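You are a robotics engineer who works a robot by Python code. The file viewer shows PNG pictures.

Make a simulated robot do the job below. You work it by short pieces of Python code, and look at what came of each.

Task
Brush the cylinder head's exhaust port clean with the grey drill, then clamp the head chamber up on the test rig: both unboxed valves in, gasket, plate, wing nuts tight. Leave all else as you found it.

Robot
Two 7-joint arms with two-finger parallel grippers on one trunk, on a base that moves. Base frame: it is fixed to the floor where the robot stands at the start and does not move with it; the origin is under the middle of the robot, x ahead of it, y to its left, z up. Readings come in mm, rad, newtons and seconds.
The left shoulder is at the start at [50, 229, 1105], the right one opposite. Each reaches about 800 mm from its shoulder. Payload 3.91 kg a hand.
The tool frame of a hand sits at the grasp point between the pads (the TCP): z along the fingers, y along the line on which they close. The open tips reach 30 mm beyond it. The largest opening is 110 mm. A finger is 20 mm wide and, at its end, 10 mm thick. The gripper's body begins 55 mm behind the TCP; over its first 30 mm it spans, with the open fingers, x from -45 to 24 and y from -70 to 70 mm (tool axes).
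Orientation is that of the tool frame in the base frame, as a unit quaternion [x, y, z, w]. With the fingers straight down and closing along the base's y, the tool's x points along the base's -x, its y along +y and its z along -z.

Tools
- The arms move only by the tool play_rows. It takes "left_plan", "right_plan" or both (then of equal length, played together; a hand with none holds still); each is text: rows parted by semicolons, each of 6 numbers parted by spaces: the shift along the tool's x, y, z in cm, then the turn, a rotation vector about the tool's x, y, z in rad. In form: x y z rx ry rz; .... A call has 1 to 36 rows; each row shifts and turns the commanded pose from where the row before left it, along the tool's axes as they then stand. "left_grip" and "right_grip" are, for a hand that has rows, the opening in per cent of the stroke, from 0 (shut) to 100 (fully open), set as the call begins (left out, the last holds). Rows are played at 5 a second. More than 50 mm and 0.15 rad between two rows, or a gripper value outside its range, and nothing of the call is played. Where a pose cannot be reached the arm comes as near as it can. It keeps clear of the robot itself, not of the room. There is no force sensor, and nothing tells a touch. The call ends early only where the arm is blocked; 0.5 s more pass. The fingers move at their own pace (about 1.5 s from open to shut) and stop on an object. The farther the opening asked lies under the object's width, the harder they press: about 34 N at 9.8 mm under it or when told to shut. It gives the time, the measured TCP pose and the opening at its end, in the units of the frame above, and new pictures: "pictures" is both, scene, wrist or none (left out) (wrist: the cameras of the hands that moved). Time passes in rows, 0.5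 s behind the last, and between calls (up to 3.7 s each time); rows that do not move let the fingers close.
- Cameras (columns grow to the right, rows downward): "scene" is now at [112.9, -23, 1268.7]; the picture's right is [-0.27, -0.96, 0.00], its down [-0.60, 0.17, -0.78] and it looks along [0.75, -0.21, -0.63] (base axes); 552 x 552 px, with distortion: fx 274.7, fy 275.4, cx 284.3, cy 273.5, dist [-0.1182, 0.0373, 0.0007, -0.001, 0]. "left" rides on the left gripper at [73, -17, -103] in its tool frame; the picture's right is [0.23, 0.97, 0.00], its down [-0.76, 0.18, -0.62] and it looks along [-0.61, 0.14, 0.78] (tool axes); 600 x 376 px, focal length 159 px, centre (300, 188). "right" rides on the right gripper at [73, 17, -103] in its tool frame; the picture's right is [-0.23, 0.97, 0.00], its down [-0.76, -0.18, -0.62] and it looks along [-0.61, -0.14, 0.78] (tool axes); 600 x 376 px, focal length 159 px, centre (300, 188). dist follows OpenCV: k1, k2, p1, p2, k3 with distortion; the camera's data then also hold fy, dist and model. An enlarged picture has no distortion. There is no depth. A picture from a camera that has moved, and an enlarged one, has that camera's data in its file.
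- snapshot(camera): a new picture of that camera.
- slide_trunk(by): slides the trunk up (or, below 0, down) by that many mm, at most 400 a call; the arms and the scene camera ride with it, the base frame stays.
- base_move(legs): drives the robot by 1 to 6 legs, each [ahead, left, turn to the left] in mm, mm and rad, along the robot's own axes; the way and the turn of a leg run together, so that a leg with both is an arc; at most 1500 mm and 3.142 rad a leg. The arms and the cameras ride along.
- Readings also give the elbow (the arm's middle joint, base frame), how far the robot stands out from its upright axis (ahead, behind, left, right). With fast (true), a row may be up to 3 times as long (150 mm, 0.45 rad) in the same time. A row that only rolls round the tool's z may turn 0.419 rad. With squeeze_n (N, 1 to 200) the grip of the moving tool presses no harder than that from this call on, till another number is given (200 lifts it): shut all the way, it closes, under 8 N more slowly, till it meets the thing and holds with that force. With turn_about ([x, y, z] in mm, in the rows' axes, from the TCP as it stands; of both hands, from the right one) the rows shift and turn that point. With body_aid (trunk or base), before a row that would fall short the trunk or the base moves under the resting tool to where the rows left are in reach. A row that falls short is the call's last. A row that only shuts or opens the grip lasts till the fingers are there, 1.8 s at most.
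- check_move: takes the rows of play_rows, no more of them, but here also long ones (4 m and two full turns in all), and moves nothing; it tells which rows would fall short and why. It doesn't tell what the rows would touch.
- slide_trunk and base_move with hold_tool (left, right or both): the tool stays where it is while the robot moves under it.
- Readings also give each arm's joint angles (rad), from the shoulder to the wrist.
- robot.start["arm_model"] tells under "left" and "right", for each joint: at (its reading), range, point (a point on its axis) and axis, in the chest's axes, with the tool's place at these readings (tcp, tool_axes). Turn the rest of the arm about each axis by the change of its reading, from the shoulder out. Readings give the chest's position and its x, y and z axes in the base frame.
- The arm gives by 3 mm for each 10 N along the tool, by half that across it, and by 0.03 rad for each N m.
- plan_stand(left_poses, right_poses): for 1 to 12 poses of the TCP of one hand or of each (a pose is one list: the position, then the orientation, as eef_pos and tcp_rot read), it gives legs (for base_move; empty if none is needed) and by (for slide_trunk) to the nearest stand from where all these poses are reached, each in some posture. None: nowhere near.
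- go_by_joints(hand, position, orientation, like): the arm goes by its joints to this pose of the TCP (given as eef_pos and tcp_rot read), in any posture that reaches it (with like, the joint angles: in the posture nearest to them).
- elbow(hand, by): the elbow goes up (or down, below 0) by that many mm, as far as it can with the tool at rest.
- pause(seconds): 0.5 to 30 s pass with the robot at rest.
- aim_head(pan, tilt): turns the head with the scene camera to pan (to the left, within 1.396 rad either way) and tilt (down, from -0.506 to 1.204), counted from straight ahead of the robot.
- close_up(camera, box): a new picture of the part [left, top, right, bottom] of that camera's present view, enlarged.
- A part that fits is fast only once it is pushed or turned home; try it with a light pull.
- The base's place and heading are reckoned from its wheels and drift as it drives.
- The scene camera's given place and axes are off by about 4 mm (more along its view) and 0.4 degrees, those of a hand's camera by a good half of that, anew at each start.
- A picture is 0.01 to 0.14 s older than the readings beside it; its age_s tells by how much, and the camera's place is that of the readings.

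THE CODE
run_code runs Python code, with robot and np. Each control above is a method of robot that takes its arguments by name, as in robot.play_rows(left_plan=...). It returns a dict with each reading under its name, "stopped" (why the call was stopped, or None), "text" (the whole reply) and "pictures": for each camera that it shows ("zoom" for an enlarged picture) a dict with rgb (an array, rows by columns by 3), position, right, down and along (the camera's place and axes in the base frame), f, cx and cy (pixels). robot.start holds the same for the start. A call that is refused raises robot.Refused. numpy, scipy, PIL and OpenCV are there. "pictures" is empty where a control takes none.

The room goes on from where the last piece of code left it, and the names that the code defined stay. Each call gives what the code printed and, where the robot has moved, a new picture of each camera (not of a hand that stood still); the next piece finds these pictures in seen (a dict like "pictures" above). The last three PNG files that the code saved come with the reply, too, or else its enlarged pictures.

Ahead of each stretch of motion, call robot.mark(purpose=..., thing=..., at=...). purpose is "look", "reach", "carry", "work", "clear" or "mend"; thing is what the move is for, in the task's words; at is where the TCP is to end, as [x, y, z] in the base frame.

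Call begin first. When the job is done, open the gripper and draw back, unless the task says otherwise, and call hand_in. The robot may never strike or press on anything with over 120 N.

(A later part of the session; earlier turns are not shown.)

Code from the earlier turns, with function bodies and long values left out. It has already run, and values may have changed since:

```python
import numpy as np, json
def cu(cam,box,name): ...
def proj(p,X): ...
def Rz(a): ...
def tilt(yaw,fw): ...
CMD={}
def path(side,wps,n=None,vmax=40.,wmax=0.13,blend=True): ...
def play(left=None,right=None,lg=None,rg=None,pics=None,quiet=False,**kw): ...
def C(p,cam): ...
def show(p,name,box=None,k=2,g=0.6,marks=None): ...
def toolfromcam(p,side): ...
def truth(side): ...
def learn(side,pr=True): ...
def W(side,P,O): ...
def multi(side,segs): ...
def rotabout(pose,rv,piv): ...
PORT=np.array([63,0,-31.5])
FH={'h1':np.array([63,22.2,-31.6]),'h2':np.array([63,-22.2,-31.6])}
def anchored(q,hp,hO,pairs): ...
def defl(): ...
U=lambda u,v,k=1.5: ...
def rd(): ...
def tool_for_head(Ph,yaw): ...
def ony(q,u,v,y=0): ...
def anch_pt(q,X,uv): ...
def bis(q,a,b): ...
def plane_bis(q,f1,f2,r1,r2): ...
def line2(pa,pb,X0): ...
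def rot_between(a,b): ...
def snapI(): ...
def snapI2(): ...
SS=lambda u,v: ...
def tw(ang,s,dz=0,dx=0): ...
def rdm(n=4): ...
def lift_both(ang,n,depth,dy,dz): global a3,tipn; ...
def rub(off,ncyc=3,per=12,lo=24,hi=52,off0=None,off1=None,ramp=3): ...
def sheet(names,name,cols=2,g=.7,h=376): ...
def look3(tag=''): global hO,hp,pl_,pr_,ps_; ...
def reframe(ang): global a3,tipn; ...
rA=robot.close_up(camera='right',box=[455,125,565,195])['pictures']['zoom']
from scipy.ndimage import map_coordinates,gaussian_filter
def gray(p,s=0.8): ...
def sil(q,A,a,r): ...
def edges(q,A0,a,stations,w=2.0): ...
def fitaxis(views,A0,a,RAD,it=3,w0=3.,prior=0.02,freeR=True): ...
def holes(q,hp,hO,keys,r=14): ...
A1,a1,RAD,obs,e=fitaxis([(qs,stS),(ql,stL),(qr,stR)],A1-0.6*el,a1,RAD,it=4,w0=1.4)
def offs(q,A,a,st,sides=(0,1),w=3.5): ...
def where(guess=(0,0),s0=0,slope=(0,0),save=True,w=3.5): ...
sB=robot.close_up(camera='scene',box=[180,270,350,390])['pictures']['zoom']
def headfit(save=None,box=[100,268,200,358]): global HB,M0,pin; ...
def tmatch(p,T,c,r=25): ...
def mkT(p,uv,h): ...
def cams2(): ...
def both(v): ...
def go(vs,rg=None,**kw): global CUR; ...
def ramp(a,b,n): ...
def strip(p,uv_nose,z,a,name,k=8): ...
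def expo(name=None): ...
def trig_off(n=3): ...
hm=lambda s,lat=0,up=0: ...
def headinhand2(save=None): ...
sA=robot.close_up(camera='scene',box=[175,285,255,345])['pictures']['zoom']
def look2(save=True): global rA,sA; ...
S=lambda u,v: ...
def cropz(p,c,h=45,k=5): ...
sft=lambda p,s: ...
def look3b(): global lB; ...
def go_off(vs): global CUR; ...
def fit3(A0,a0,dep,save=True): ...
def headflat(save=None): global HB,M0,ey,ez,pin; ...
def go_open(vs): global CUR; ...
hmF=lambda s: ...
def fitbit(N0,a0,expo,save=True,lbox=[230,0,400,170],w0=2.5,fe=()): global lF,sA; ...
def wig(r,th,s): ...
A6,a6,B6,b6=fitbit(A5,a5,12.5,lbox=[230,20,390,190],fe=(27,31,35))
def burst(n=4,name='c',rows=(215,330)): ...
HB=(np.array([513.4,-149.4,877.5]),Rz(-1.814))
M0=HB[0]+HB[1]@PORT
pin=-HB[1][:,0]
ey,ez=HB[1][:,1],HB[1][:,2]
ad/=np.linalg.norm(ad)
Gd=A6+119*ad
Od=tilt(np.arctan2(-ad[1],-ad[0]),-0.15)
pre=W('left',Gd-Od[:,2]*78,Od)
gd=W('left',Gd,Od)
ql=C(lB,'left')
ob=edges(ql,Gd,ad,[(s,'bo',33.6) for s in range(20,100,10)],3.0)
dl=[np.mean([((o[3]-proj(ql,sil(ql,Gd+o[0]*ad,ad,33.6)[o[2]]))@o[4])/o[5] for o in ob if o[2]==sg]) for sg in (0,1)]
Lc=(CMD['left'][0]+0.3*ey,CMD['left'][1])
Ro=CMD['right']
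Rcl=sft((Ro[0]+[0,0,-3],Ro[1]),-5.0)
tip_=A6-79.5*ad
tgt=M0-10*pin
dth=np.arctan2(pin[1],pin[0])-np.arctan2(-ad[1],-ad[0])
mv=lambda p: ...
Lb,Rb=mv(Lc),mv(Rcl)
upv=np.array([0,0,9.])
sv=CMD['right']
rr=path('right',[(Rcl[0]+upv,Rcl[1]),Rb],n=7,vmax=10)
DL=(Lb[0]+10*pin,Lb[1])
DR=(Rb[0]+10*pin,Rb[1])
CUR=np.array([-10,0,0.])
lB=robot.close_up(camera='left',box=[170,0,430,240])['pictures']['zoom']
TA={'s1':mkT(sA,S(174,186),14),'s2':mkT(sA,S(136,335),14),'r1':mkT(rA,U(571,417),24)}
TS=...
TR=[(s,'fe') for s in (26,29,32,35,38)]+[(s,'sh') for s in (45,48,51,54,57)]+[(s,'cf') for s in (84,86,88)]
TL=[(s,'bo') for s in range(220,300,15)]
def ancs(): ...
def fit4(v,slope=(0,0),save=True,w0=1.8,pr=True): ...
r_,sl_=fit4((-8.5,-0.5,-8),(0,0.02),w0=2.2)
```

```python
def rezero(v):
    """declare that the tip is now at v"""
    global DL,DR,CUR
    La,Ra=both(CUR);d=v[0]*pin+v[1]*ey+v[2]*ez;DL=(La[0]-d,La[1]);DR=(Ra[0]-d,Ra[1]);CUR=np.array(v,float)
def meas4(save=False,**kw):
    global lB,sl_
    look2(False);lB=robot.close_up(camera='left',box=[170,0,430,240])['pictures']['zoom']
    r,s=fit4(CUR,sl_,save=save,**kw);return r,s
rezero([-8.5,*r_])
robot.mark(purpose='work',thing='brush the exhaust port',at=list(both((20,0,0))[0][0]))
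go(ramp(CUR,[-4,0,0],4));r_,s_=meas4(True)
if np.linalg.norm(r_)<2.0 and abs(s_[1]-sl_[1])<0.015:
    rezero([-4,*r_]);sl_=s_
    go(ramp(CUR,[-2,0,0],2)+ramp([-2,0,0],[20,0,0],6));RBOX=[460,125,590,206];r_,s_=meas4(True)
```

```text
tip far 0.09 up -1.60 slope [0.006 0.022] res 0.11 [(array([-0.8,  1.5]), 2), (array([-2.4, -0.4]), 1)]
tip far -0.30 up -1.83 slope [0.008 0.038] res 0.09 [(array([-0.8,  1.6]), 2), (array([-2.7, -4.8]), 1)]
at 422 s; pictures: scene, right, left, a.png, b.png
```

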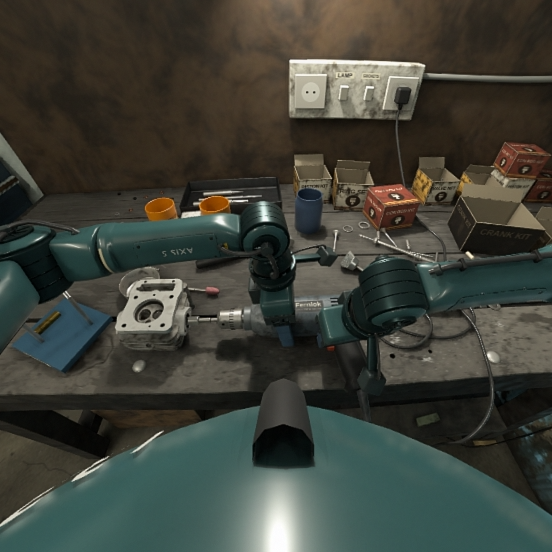

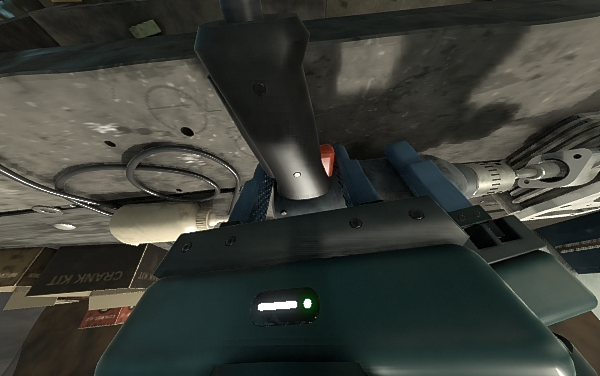

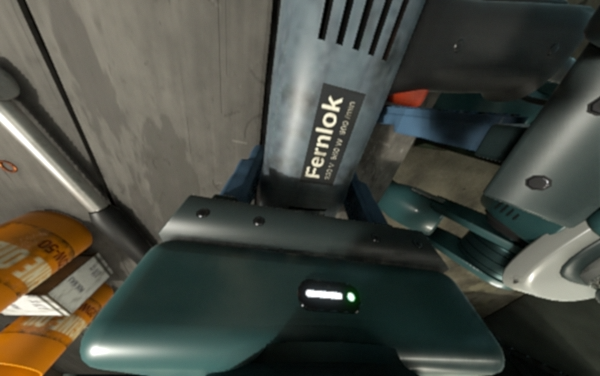

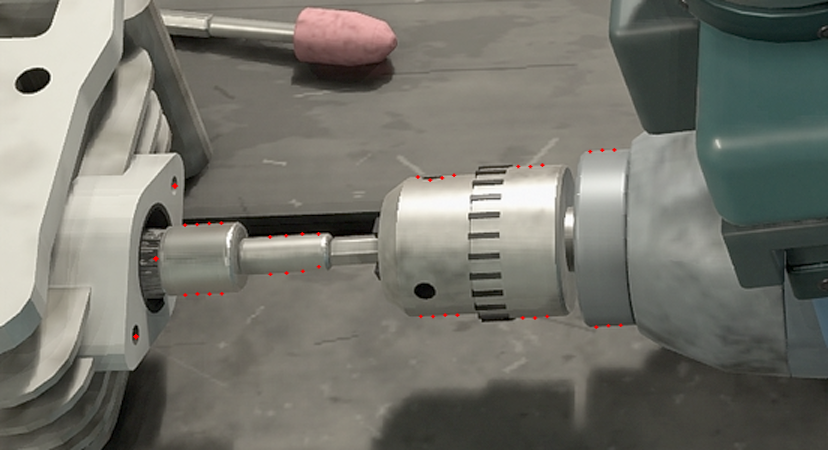

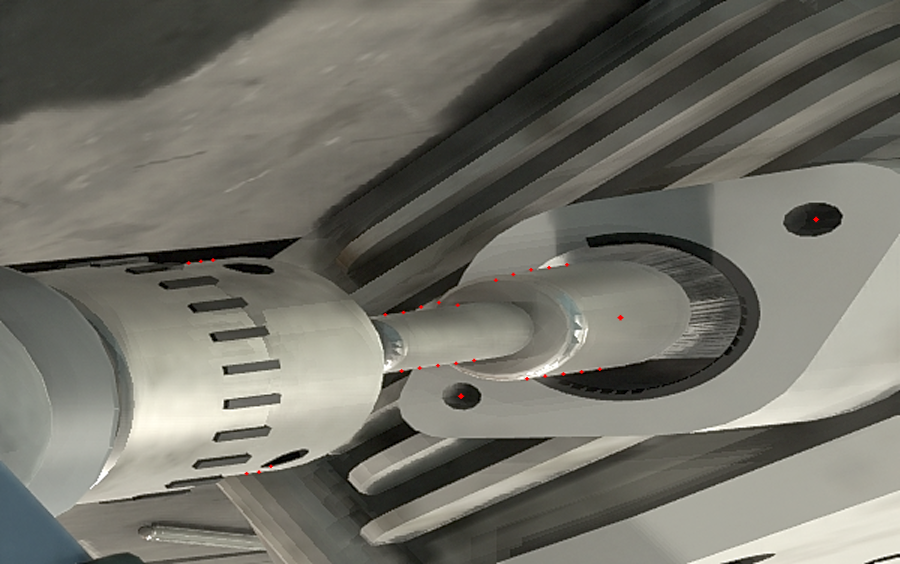

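```python
import inspect
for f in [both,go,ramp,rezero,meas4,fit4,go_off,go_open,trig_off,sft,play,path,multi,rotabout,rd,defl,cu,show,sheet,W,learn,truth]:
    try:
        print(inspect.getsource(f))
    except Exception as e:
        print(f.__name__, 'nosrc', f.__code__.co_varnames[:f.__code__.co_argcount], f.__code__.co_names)
print(CUR, sl_)
print(DL, DR)
print(CMD)
print(M0,pin,ey,ez)
```

```text
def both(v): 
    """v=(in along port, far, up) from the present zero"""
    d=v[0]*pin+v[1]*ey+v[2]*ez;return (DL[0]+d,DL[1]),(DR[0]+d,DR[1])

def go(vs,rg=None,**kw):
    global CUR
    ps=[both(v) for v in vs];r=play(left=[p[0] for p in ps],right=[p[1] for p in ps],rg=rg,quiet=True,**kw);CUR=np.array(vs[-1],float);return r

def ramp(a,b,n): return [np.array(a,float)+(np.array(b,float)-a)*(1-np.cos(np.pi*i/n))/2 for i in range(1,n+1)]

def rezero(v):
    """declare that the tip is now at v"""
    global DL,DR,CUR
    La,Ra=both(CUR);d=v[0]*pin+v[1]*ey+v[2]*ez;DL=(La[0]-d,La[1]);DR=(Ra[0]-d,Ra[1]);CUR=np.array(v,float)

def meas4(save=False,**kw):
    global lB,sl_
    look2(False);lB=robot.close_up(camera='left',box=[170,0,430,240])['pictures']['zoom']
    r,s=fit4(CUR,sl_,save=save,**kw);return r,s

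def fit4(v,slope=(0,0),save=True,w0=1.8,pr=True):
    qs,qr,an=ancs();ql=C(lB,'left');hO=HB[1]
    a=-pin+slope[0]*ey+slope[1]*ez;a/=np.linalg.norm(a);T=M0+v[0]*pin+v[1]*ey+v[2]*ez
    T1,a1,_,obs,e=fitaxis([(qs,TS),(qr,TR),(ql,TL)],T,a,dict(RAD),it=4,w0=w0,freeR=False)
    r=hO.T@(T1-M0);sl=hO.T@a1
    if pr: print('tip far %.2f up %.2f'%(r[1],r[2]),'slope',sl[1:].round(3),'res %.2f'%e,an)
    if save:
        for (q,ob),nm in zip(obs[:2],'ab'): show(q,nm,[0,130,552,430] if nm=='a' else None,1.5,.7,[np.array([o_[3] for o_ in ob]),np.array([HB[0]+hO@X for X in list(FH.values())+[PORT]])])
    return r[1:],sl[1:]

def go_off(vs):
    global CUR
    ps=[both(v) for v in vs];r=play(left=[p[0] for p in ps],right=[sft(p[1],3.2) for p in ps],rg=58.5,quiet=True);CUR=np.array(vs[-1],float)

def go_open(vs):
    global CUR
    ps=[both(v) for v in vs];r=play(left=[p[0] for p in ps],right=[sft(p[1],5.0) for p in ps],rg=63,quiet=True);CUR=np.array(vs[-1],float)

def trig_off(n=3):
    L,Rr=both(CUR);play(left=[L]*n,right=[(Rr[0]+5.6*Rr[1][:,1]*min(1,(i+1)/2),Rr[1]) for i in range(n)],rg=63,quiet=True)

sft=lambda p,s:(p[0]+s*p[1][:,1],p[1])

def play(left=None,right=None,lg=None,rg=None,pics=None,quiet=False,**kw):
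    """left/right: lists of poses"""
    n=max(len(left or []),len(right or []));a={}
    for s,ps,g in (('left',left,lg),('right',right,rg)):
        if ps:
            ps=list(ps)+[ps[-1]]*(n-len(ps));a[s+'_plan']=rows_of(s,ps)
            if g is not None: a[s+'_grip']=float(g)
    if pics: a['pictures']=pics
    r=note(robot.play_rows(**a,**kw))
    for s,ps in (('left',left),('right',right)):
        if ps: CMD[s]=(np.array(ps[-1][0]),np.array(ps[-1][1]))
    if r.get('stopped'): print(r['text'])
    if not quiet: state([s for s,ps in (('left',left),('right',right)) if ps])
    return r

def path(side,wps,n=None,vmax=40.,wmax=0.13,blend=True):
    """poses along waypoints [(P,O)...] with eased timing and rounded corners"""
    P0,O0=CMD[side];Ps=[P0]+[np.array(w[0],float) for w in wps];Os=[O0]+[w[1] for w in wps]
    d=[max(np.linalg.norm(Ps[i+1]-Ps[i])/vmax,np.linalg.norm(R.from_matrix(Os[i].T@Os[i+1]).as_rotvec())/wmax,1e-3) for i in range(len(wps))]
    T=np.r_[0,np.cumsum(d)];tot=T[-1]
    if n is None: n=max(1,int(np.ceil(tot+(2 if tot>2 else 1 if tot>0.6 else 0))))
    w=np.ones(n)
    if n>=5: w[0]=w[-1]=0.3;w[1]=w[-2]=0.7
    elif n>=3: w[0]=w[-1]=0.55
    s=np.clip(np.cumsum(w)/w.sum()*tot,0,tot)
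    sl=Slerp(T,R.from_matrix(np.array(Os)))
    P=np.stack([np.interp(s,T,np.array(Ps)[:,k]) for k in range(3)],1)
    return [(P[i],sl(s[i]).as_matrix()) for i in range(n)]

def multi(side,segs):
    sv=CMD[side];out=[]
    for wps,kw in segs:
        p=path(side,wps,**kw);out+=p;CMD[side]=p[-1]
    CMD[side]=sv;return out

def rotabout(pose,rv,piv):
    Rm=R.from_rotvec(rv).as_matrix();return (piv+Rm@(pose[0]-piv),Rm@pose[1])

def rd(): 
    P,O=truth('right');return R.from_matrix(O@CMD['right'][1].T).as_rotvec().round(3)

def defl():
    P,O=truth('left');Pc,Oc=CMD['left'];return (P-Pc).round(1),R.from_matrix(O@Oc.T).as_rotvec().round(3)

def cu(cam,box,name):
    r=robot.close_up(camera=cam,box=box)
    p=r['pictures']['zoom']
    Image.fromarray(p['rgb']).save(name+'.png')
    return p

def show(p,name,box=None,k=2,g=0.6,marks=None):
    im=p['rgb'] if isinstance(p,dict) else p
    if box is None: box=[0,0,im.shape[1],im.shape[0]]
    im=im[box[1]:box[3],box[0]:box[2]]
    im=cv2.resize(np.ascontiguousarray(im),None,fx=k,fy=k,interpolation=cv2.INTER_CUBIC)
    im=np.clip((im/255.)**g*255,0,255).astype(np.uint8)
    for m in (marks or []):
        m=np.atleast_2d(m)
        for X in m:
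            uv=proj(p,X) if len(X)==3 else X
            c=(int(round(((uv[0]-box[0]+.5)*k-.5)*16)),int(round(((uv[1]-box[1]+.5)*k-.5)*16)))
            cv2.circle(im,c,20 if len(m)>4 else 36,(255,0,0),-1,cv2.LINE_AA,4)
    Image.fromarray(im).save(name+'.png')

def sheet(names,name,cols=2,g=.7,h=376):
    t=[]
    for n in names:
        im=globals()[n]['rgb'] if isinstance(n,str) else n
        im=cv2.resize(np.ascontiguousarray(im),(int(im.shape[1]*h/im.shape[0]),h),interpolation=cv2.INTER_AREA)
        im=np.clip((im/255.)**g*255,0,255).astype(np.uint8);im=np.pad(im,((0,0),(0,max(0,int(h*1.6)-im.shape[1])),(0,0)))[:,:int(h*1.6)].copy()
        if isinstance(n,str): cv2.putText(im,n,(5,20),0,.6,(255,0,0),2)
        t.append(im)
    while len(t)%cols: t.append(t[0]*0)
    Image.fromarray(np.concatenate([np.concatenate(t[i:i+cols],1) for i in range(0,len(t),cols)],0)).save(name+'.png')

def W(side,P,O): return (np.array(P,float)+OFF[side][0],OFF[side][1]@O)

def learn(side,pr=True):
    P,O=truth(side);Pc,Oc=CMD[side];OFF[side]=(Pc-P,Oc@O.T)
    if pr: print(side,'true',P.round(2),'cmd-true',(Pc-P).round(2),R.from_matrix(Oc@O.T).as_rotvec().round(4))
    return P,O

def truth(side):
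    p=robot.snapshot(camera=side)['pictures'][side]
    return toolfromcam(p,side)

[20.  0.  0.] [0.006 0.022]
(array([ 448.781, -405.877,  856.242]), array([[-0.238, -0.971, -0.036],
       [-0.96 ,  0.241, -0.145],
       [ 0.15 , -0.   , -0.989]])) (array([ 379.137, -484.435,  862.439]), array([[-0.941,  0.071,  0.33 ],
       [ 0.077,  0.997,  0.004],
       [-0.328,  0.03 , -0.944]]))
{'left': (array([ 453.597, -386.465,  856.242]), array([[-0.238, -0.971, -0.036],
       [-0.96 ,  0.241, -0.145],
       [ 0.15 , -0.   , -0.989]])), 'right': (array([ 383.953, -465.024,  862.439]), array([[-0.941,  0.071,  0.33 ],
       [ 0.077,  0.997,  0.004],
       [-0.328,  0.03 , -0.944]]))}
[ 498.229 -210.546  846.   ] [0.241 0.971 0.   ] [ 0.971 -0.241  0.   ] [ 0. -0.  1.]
at 422 s; pictures: none, as the robot has not moved
```

```python
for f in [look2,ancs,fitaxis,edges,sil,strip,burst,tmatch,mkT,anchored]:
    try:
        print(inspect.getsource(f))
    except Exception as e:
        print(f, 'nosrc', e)
print(RAD,TS,TR,TL)
show(sB,'a',None,1.5,.7);show(rB,'b',None,1.5,.7);show(lB,'c',None,1.5,.7)
```

```text
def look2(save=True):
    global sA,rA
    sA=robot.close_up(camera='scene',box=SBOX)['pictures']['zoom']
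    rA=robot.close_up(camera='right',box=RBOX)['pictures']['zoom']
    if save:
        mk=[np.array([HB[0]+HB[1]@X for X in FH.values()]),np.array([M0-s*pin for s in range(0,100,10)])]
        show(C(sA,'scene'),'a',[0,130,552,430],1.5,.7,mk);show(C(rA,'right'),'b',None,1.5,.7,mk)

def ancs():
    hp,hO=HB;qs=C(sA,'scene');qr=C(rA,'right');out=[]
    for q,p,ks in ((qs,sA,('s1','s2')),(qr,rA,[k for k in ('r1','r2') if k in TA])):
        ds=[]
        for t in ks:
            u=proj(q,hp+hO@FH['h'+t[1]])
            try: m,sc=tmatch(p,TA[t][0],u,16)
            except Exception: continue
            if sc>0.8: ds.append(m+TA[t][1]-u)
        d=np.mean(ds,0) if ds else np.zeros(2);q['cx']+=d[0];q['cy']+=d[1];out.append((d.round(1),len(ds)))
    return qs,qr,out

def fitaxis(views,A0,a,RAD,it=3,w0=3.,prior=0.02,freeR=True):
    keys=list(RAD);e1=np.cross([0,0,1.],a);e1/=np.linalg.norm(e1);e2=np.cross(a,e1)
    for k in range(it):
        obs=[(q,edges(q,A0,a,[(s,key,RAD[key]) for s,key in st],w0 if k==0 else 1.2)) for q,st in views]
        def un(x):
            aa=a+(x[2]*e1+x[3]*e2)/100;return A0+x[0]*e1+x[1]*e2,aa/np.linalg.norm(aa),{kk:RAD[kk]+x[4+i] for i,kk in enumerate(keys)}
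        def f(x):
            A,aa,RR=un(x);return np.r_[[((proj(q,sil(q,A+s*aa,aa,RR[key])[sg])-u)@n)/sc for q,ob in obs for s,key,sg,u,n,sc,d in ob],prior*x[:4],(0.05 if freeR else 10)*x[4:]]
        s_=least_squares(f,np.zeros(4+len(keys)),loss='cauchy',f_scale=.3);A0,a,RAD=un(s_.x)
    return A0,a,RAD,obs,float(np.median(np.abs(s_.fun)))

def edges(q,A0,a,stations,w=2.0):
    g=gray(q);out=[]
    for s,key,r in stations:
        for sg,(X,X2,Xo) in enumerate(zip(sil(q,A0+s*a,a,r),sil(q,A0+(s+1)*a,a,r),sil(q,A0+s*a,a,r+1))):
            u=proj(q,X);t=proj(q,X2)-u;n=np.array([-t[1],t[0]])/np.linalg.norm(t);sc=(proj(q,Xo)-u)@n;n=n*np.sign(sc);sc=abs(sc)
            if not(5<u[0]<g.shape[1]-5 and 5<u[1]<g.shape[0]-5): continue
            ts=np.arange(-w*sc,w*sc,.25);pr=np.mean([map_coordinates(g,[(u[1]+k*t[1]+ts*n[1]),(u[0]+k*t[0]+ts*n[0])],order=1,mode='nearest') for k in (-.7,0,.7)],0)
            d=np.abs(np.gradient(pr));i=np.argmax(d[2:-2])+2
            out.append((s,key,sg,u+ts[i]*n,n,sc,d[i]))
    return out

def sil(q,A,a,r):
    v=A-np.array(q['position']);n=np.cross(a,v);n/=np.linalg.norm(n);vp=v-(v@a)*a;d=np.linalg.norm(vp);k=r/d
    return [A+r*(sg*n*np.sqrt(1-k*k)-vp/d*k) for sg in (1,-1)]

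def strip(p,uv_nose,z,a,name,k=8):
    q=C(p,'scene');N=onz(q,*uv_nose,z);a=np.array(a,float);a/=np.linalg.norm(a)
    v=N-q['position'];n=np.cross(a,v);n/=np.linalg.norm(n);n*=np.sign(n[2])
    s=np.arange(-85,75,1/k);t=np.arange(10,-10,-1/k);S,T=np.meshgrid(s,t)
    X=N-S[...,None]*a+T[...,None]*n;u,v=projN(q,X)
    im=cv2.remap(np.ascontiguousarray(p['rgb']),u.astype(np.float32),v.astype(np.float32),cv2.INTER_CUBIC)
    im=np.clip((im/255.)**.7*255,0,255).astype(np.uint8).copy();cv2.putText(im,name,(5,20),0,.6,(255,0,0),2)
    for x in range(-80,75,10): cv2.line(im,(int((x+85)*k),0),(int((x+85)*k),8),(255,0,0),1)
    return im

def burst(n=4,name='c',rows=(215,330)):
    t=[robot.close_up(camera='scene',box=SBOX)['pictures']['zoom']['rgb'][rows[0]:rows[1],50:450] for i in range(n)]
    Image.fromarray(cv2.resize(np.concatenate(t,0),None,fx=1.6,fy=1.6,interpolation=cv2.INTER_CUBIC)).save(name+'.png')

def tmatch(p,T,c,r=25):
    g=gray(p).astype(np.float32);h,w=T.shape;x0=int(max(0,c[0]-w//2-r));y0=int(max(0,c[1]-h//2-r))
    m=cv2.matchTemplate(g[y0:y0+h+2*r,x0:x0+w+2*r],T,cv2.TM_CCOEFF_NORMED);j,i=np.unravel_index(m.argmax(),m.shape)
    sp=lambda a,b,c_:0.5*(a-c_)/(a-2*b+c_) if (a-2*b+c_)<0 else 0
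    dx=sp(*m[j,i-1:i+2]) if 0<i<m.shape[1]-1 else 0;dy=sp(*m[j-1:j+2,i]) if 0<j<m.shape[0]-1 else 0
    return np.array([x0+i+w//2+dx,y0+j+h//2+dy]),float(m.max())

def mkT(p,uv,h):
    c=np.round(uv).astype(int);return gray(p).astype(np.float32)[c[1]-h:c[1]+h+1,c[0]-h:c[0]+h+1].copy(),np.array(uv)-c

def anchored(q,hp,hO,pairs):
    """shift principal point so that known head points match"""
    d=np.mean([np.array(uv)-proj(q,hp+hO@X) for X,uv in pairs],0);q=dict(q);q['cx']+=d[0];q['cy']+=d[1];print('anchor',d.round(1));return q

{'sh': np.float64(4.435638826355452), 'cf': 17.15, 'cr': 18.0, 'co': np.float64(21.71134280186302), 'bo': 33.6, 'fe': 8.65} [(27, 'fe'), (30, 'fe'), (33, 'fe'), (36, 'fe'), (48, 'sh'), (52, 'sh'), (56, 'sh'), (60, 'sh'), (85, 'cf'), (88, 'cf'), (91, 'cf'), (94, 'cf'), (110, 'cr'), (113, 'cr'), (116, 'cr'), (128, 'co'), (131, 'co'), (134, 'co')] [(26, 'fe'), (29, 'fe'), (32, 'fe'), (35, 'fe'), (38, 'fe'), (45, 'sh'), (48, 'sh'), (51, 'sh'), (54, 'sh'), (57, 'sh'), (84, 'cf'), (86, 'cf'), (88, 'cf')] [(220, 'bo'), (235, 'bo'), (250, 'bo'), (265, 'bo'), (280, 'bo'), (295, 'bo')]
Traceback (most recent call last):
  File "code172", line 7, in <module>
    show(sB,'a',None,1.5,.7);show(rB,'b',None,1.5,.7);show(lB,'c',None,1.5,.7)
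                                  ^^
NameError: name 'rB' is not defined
at 422 s; pictures: a.png
```

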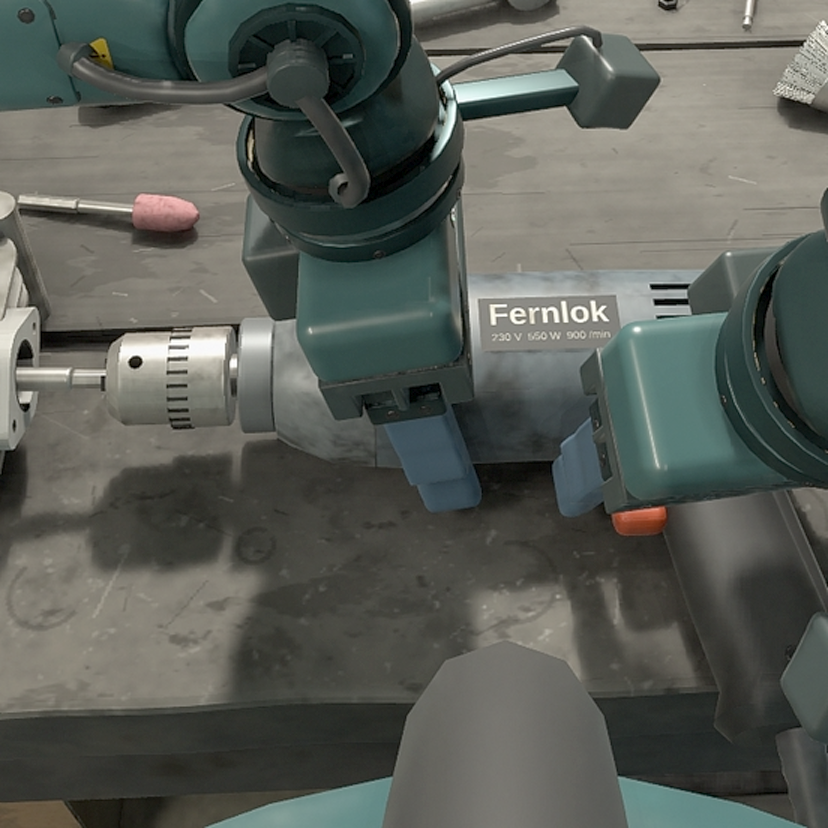

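```python
show(sA,'a',None,1.5,.7);show(rA,'b',None,1.5,.7);show(lB,'c',None,1.5,.7)
```

```text
at 422 s; pictures: a.png, b.png, c.png
```

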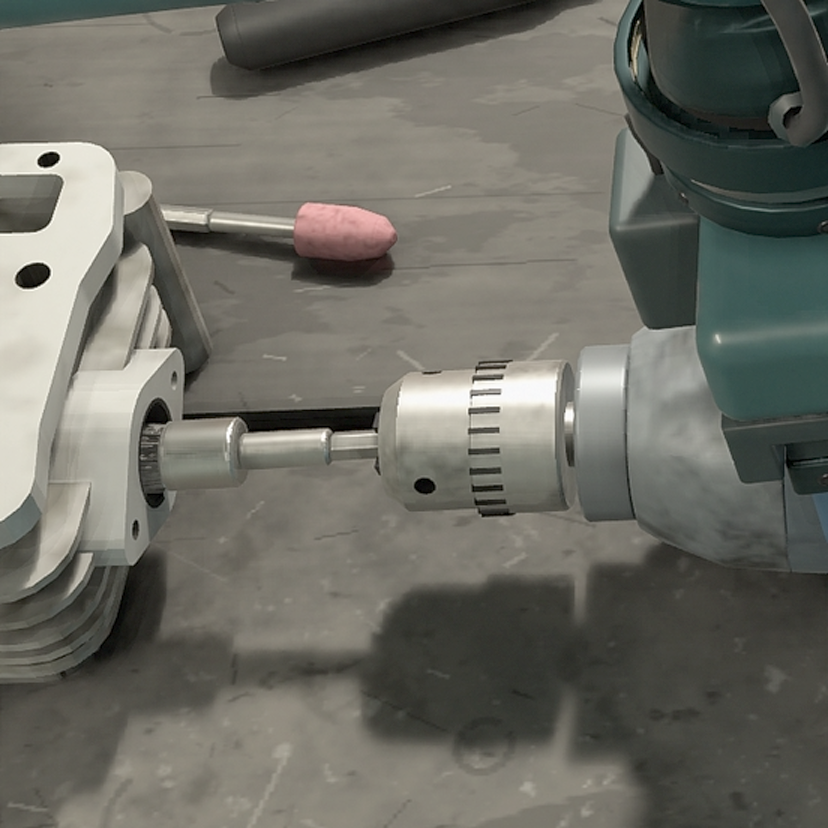

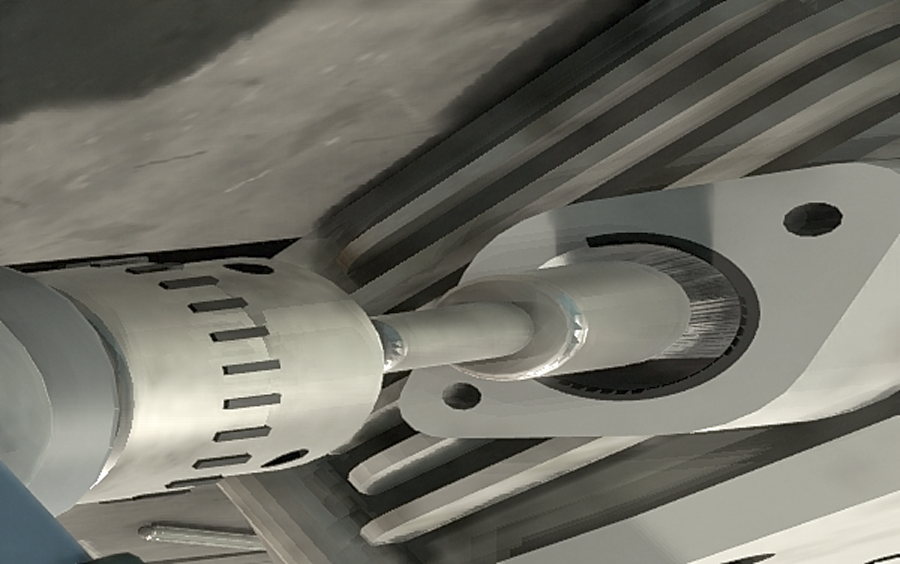

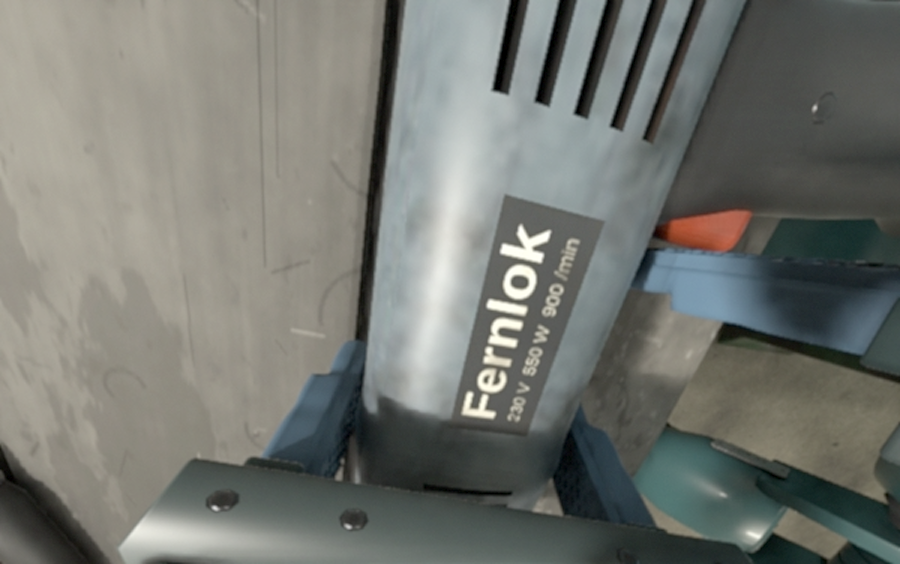

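```python
TFE=mkT(sA,np.array([238,452])/1.5,22);TCO=mkT(sA,np.array([590,436])/1.5,22)
def expo():
    u,s1=tmatch(sA,TFE[0],np.array([238,452])/1.5,45);v,s2=tmatch(sA,TCO[0],np.array([590,436])/1.5,45)
    return 11+(np.linalg.norm(u-v)-EX0)/2.7,min(s1,s2)
u,_=tmatch(sA,TFE[0],np.array([238,452])/1.5,45);v,_=tmatch(sA,TCO[0],np.array([590,436])/1.5,45);EX0=np.linalg.norm(u-v);print(expo())
qs,qr,an=ancs();print(an)
def ringpts(r,angs): return np.array([M0+r*(np.cos(t)*ey+np.sin(t)*ez) for t in np.radians(angs)])
show(qr,'b',[480,130,830,440] if qr['rgb'].shape[1]>830 else [320,90,560,300],4,.7,[ringpts(13,range(0,360,15)),ringpts(15,range(0,360,15))])
print(qr['rgb'].shape)
g=gray(qr)
for r in (11.5,12,12.5,13,13.5,14,14.5,15):
    print(r,[int(map_coordinates(g,np.array(proj(qr,X))[::-1,None],order=1)[0]) for X in ringpts(r,range(0,360,15))])
```

```text
(np.float64(11.0), 0.9999979138374329)
[(array([-0.8,  1.6]), 2), (array([-2.7, -4.8]), 1)]
(376, 600, 3)
11.5 [0, 0, 0, 0, 0, 0, 0, 0, 0, 0, 0, 0, 0, 0, 0, 0, 0, 0, 0, 0, 0, 0, 0, 0]
12 [0, 0, 0, 0, 0, 0, 0, 0, 0, 0, 0, 0, 0, 0, 0, 0, 0, 0, 0, 0, 0, 0, 0, 0]
12.5 [0, 0, 0, 0, 0, 0, 0, 0, 0, 0, 0, 0, 0, 0, 0, 0, 0, 0, 0, 0, 0, 0, 0, 0]
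13 [0, 0, 0, 0, 0, 0, 0, 0, 0, 0, 0, 0, 0, 0, 0, 0, 0, 0, 0, 0, 0, 0, 0, 0]
13.5 [0, 0, 0, 0, 0, 0, 0, 0, 0, 0, 0, 0, 0, 0, 0, 0, 0, 0, 0, 0, 0, 0, 0, 0]
14 [0, 0, 0, 0, 0, 0, 0, 0, 0, 0, 0, 0, 0, 0, 0, 0, 0, 0, 0, 0, 0, 0, 0, 0]
14.5 [0, 0, 0, 0, 0, 0, 0, 0, 0, 0, 0, 0, 0, 0, 0, 0, 0, 0, 0, 0, 0, 0, 0, 0]
15 [0, 0, 0, 0, 0, 0, 0, 0, 0, 0, 0, 0, 0, 0, 0, 0, 0, 0, 0, 0, 0, 0, 0, 0]
at 422 s; pictures: b.png
```

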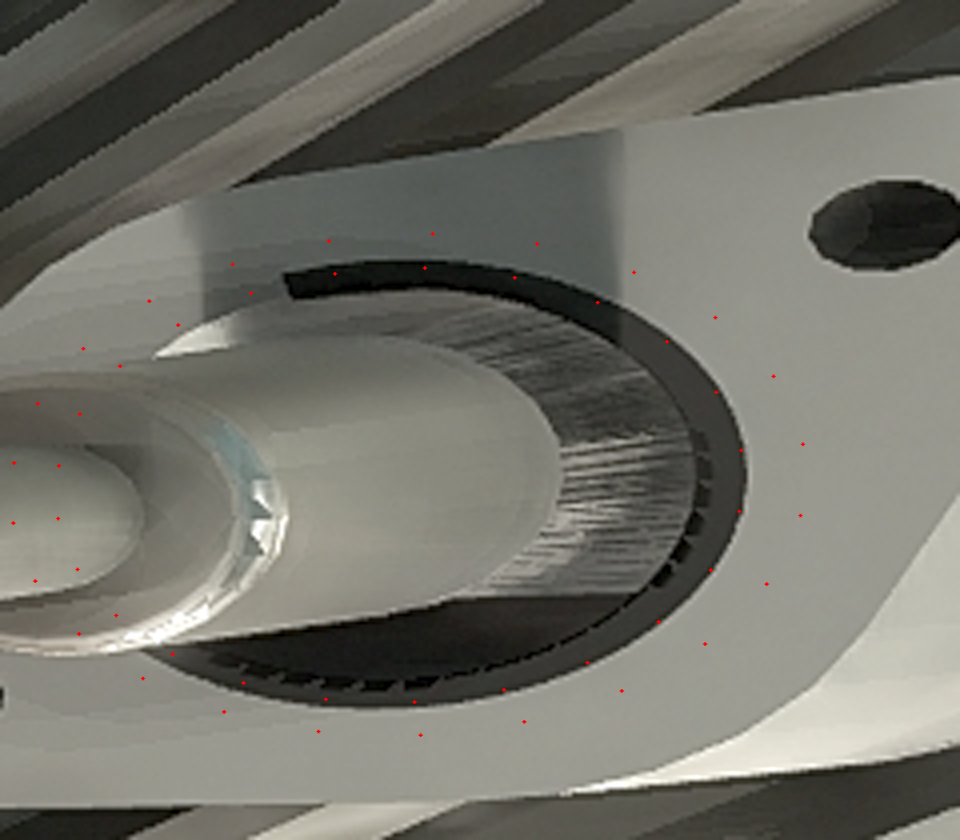

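```python
def ring(qr=None):
    if qr is None: qr=ancs()[1]
    g=gray(qr);val=lambda r,t:float(map_coordinates(g,np.array(proj(qr,ringpts(r,[t])[0]))[::-1,None],order=1)[0])
    return {k:round(np.mean([val(12.4,t)/val(14.8,t) for t in ts]),2) for k,ts in (('nf',(215,225,235)),('nr',(125,135,145)),('fr',(70,75,80)))}
print(ring())
import time
LOG=[]
def chkm(rz=True):
    global sl_
    r_,s_=meas4(pr=False);e,sc=expo();rg=ring()
    Pl,Ol=toolfromcam(lB,'left');Pr,Or=toolfromcam(rA,'right')
    print('cmd',CUR.round(2),'tip',r_.round(2),'sl',s_.round(3),'expo %.1f(%.2f)'%(e,sc),rg,'L',(Pl-CMD['left'][0]).round(1),'R',(Pr-CMD['right'][0]).round(1))
    LOG.append((CUR.copy(),r_,s_,e,rg,sA,rA))
    sl_=s_
    if rz: rezero([CUR[0],*r_])
    return r_,e,rg
robot.mark(purpose='work',thing='exhaust port, brushing with the drill',at=[float(x) for x in CMD['right'][0]])
rezero([20,-0.3,-1.83]);sl_=np.array([.008,.038])
r_,e,rg=chkm()
go(ramp(CUR,[20,0,0.3],3));r_,e,rg=chkm()
go(ramp(CUR,[20,0,0.8],2));r_,e,rg=chkm()
show(sA,'a',[0,130,552,430],1.5,.7);show(rA,'b',None,1.5,.7)
```

```text
{'nf': np.float64(0.21), 'nr': np.float64(0.44), 'fr': np.float64(0.41)}
cmd [20.   -0.3  -1.83] tip [0.32 0.17] sl [0.002 0.018] expo 10.5(0.98) {'nf': np.float64(0.27), 'nr': np.float64(0.43), 'fr': np.float64(0.37)} L [ 2.8  2.9 -2.1] R [ 0.1 -1.6 -1.5]
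cmd [20.   0.   0.3] tip [-1.15 -0.75] sl [0.014 0.032] expo 11.0(0.99) {'nf': np.float64(0.25), 'nr': np.float64(0.44), 'fr': np.float64(0.38)} L [ 3.8  2.1 -2.2] R [ 0.3 -1.3 -1. ]
cmd [20.   0.   0.8] tip [-0.32  2.13] sl [0.013 0.016] expo 11.0(0.99) {'nf': np.float64(0.36), 'nr': np.float64(0.43), 'fr': np.float64(0.38)} L [ 2.5  3.8 -1.1] R [ 1.  -0.1 -0.4]
at 428 s; pictures: scene, a.png, b.png
```

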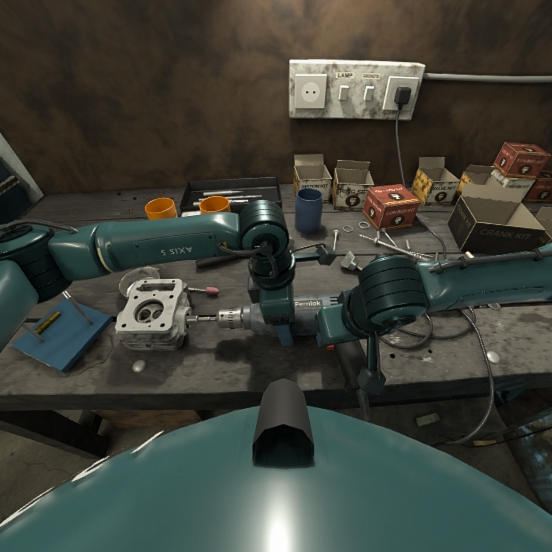

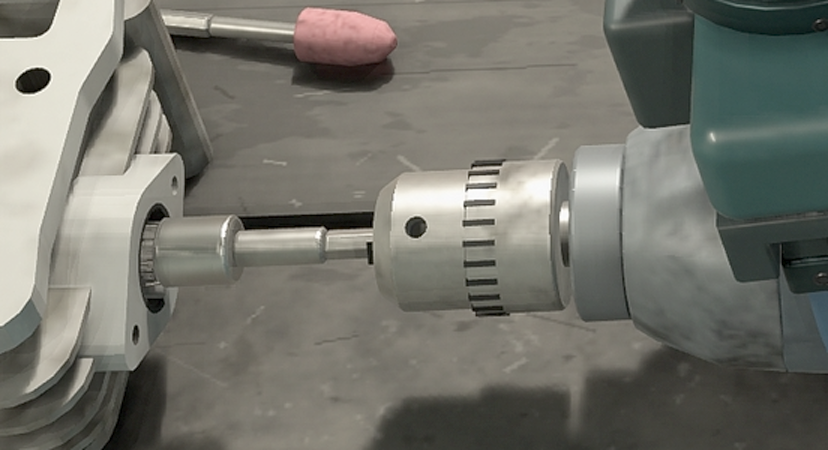

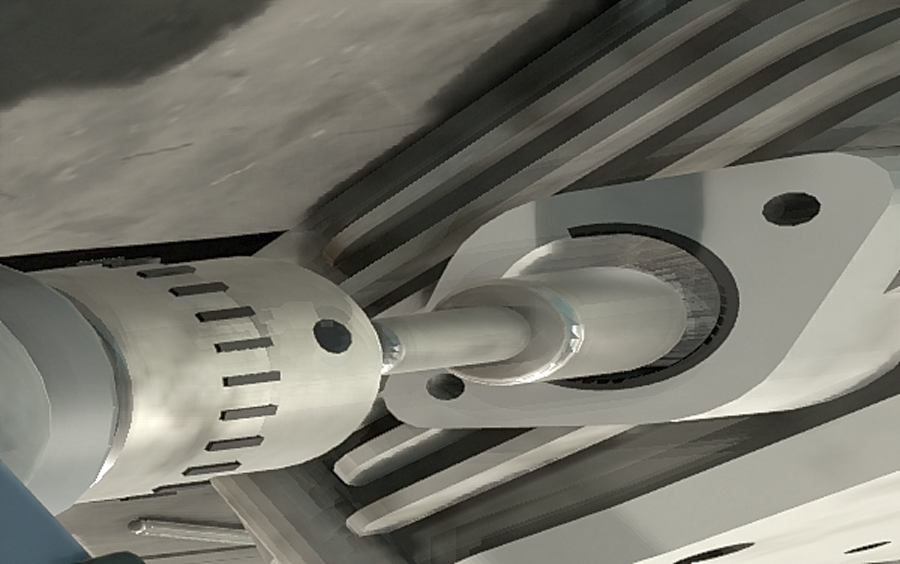

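```python
def strokes(ang,off,n=12,d0=21,amp=3,per=6):
    t=np.radians(ang);tgt=np.array([d0,off*np.cos(t),off*np.sin(t)]);c=CUR.copy();vs=[]
    for i in range(1,n+1):
        k=min(1,i/3);k=(1-np.cos(np.pi*k))/2
        v=c+(tgt-c)*k;v[0]+=amp*np.sin(2*np.pi*i/per);vs.append(v)
    go(vs)
r_,e,rg=chkm()
for off in (2.6,3.0,3.4):
    strokes(45,off);r_,e,rg=chkm(False)
    if e>13.3 or rg['fr']>.75: break
go(ramp(CUR,[20,0,0],3));r_,e,rg=chkm(False)
show(sA,'a',[0,130,552,430],1.5,.7);show(rA,'b',None,1.5,.7)
```

```text
cmd [20.   -0.32  2.13] tip [-0.34  2.02] sl [0.013 0.018] expo 11.1(0.98) {'nf': np.float64(0.36), 'nr': np.float64(0.44), 'fr': np.float64(0.38)} L [ 2.5  3.9 -1.1] R [ 1.  -0.1 -0.4]
cmd [21.    1.84  1.84] tip [2.28 0.5 ] sl [0.01  0.021] expo 10.9(0.88) {'nf': np.float64(0.34), 'nr': np.float64(1.0), 'fr': np.float64(0.38)} L [ 2.4  2.9 -2.9] R [ 1.4 -0.1 -1.6]
cmd [21.    2.12  2.12] tip [-0.11  2.25] sl [0.014 0.022] expo 11.4(0.90) {'nf': np.float64(0.39), 'nr': np.float64(0.71), 'fr': np.float64(0.39)} L [ 2.9  2.7 -1.1] R [ 0.8 -0.6 -0.3]
cmd [21.   2.4  2.4] tip [-2.48  6.52] sl [0.026 0.007] expo 11.2(0.86) {'nf': np.float64(1.0), 'nr': np.float64(0.97), 'fr': np.float64(0.71)} L [ 2.8  2.6 -2.5] R [ 2.2 -0.9  0.9]
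cmd [20.  0.  0.] tip [-1.23  0.87] sl [0.021 0.01 ] expo 11.3(0.98) {'nf': np.float64(0.49), 'nr': np.float64(0.87), 'fr': np.float64(0.38)} L [ 3.6  3.8 -2.4] R [ 3.3 -0.6 -0.5]
at 449 s; pictures: scene, a.png, b.png
```

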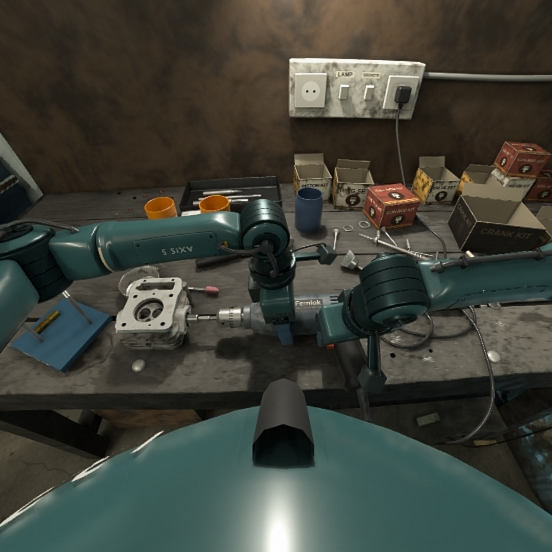

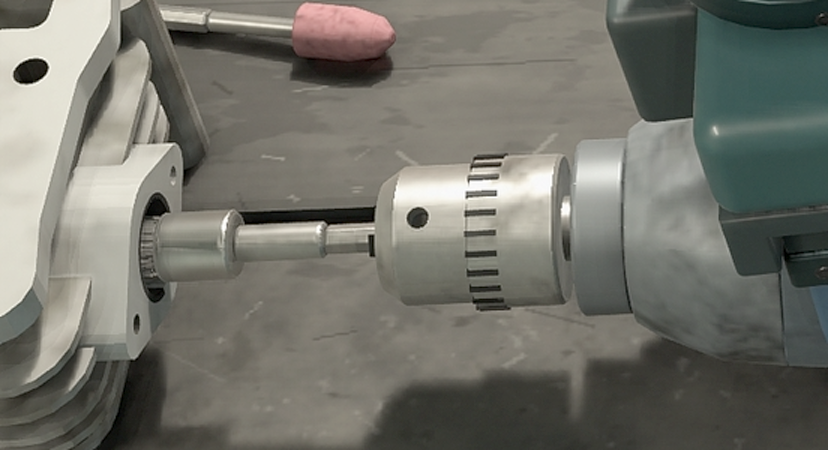

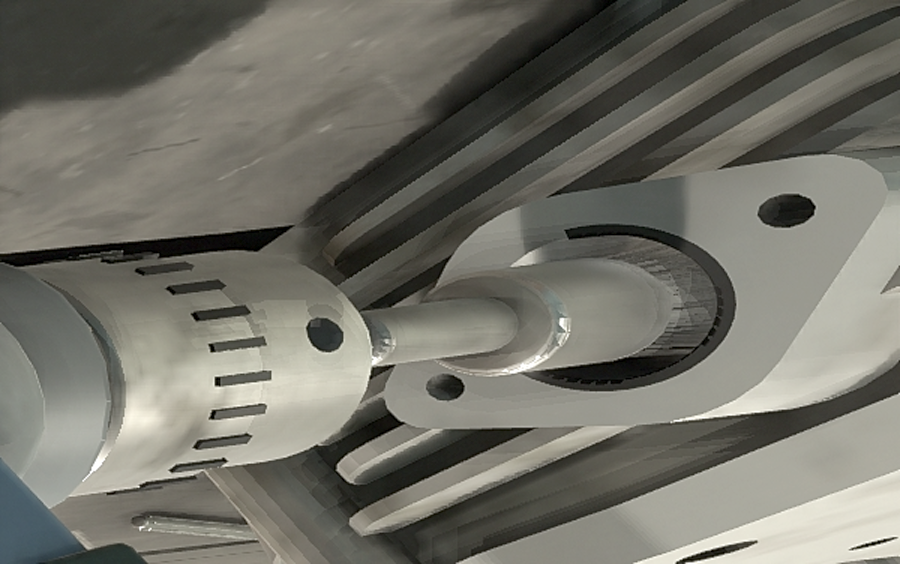

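```python
sheet([l[6]['rgb'][90:300,270:600] for l in LOG[-5:]],'a',cols=2,h=420)
sheet([l[5]['rgb'][215:385,40:312] for l in LOG[-5:]],'b',cols=2,h=420)
print([ (l[5].get('age_s'),l[6].get('age_s')) for l in LOG[-5:]])
```

```text
[(0.038, 0.019), (0.046, 0.018), (0.038, 0.043), (0.024, 0.019), (0.042, 0.037)]
at 449 s; pictures: a.png, b.png
```

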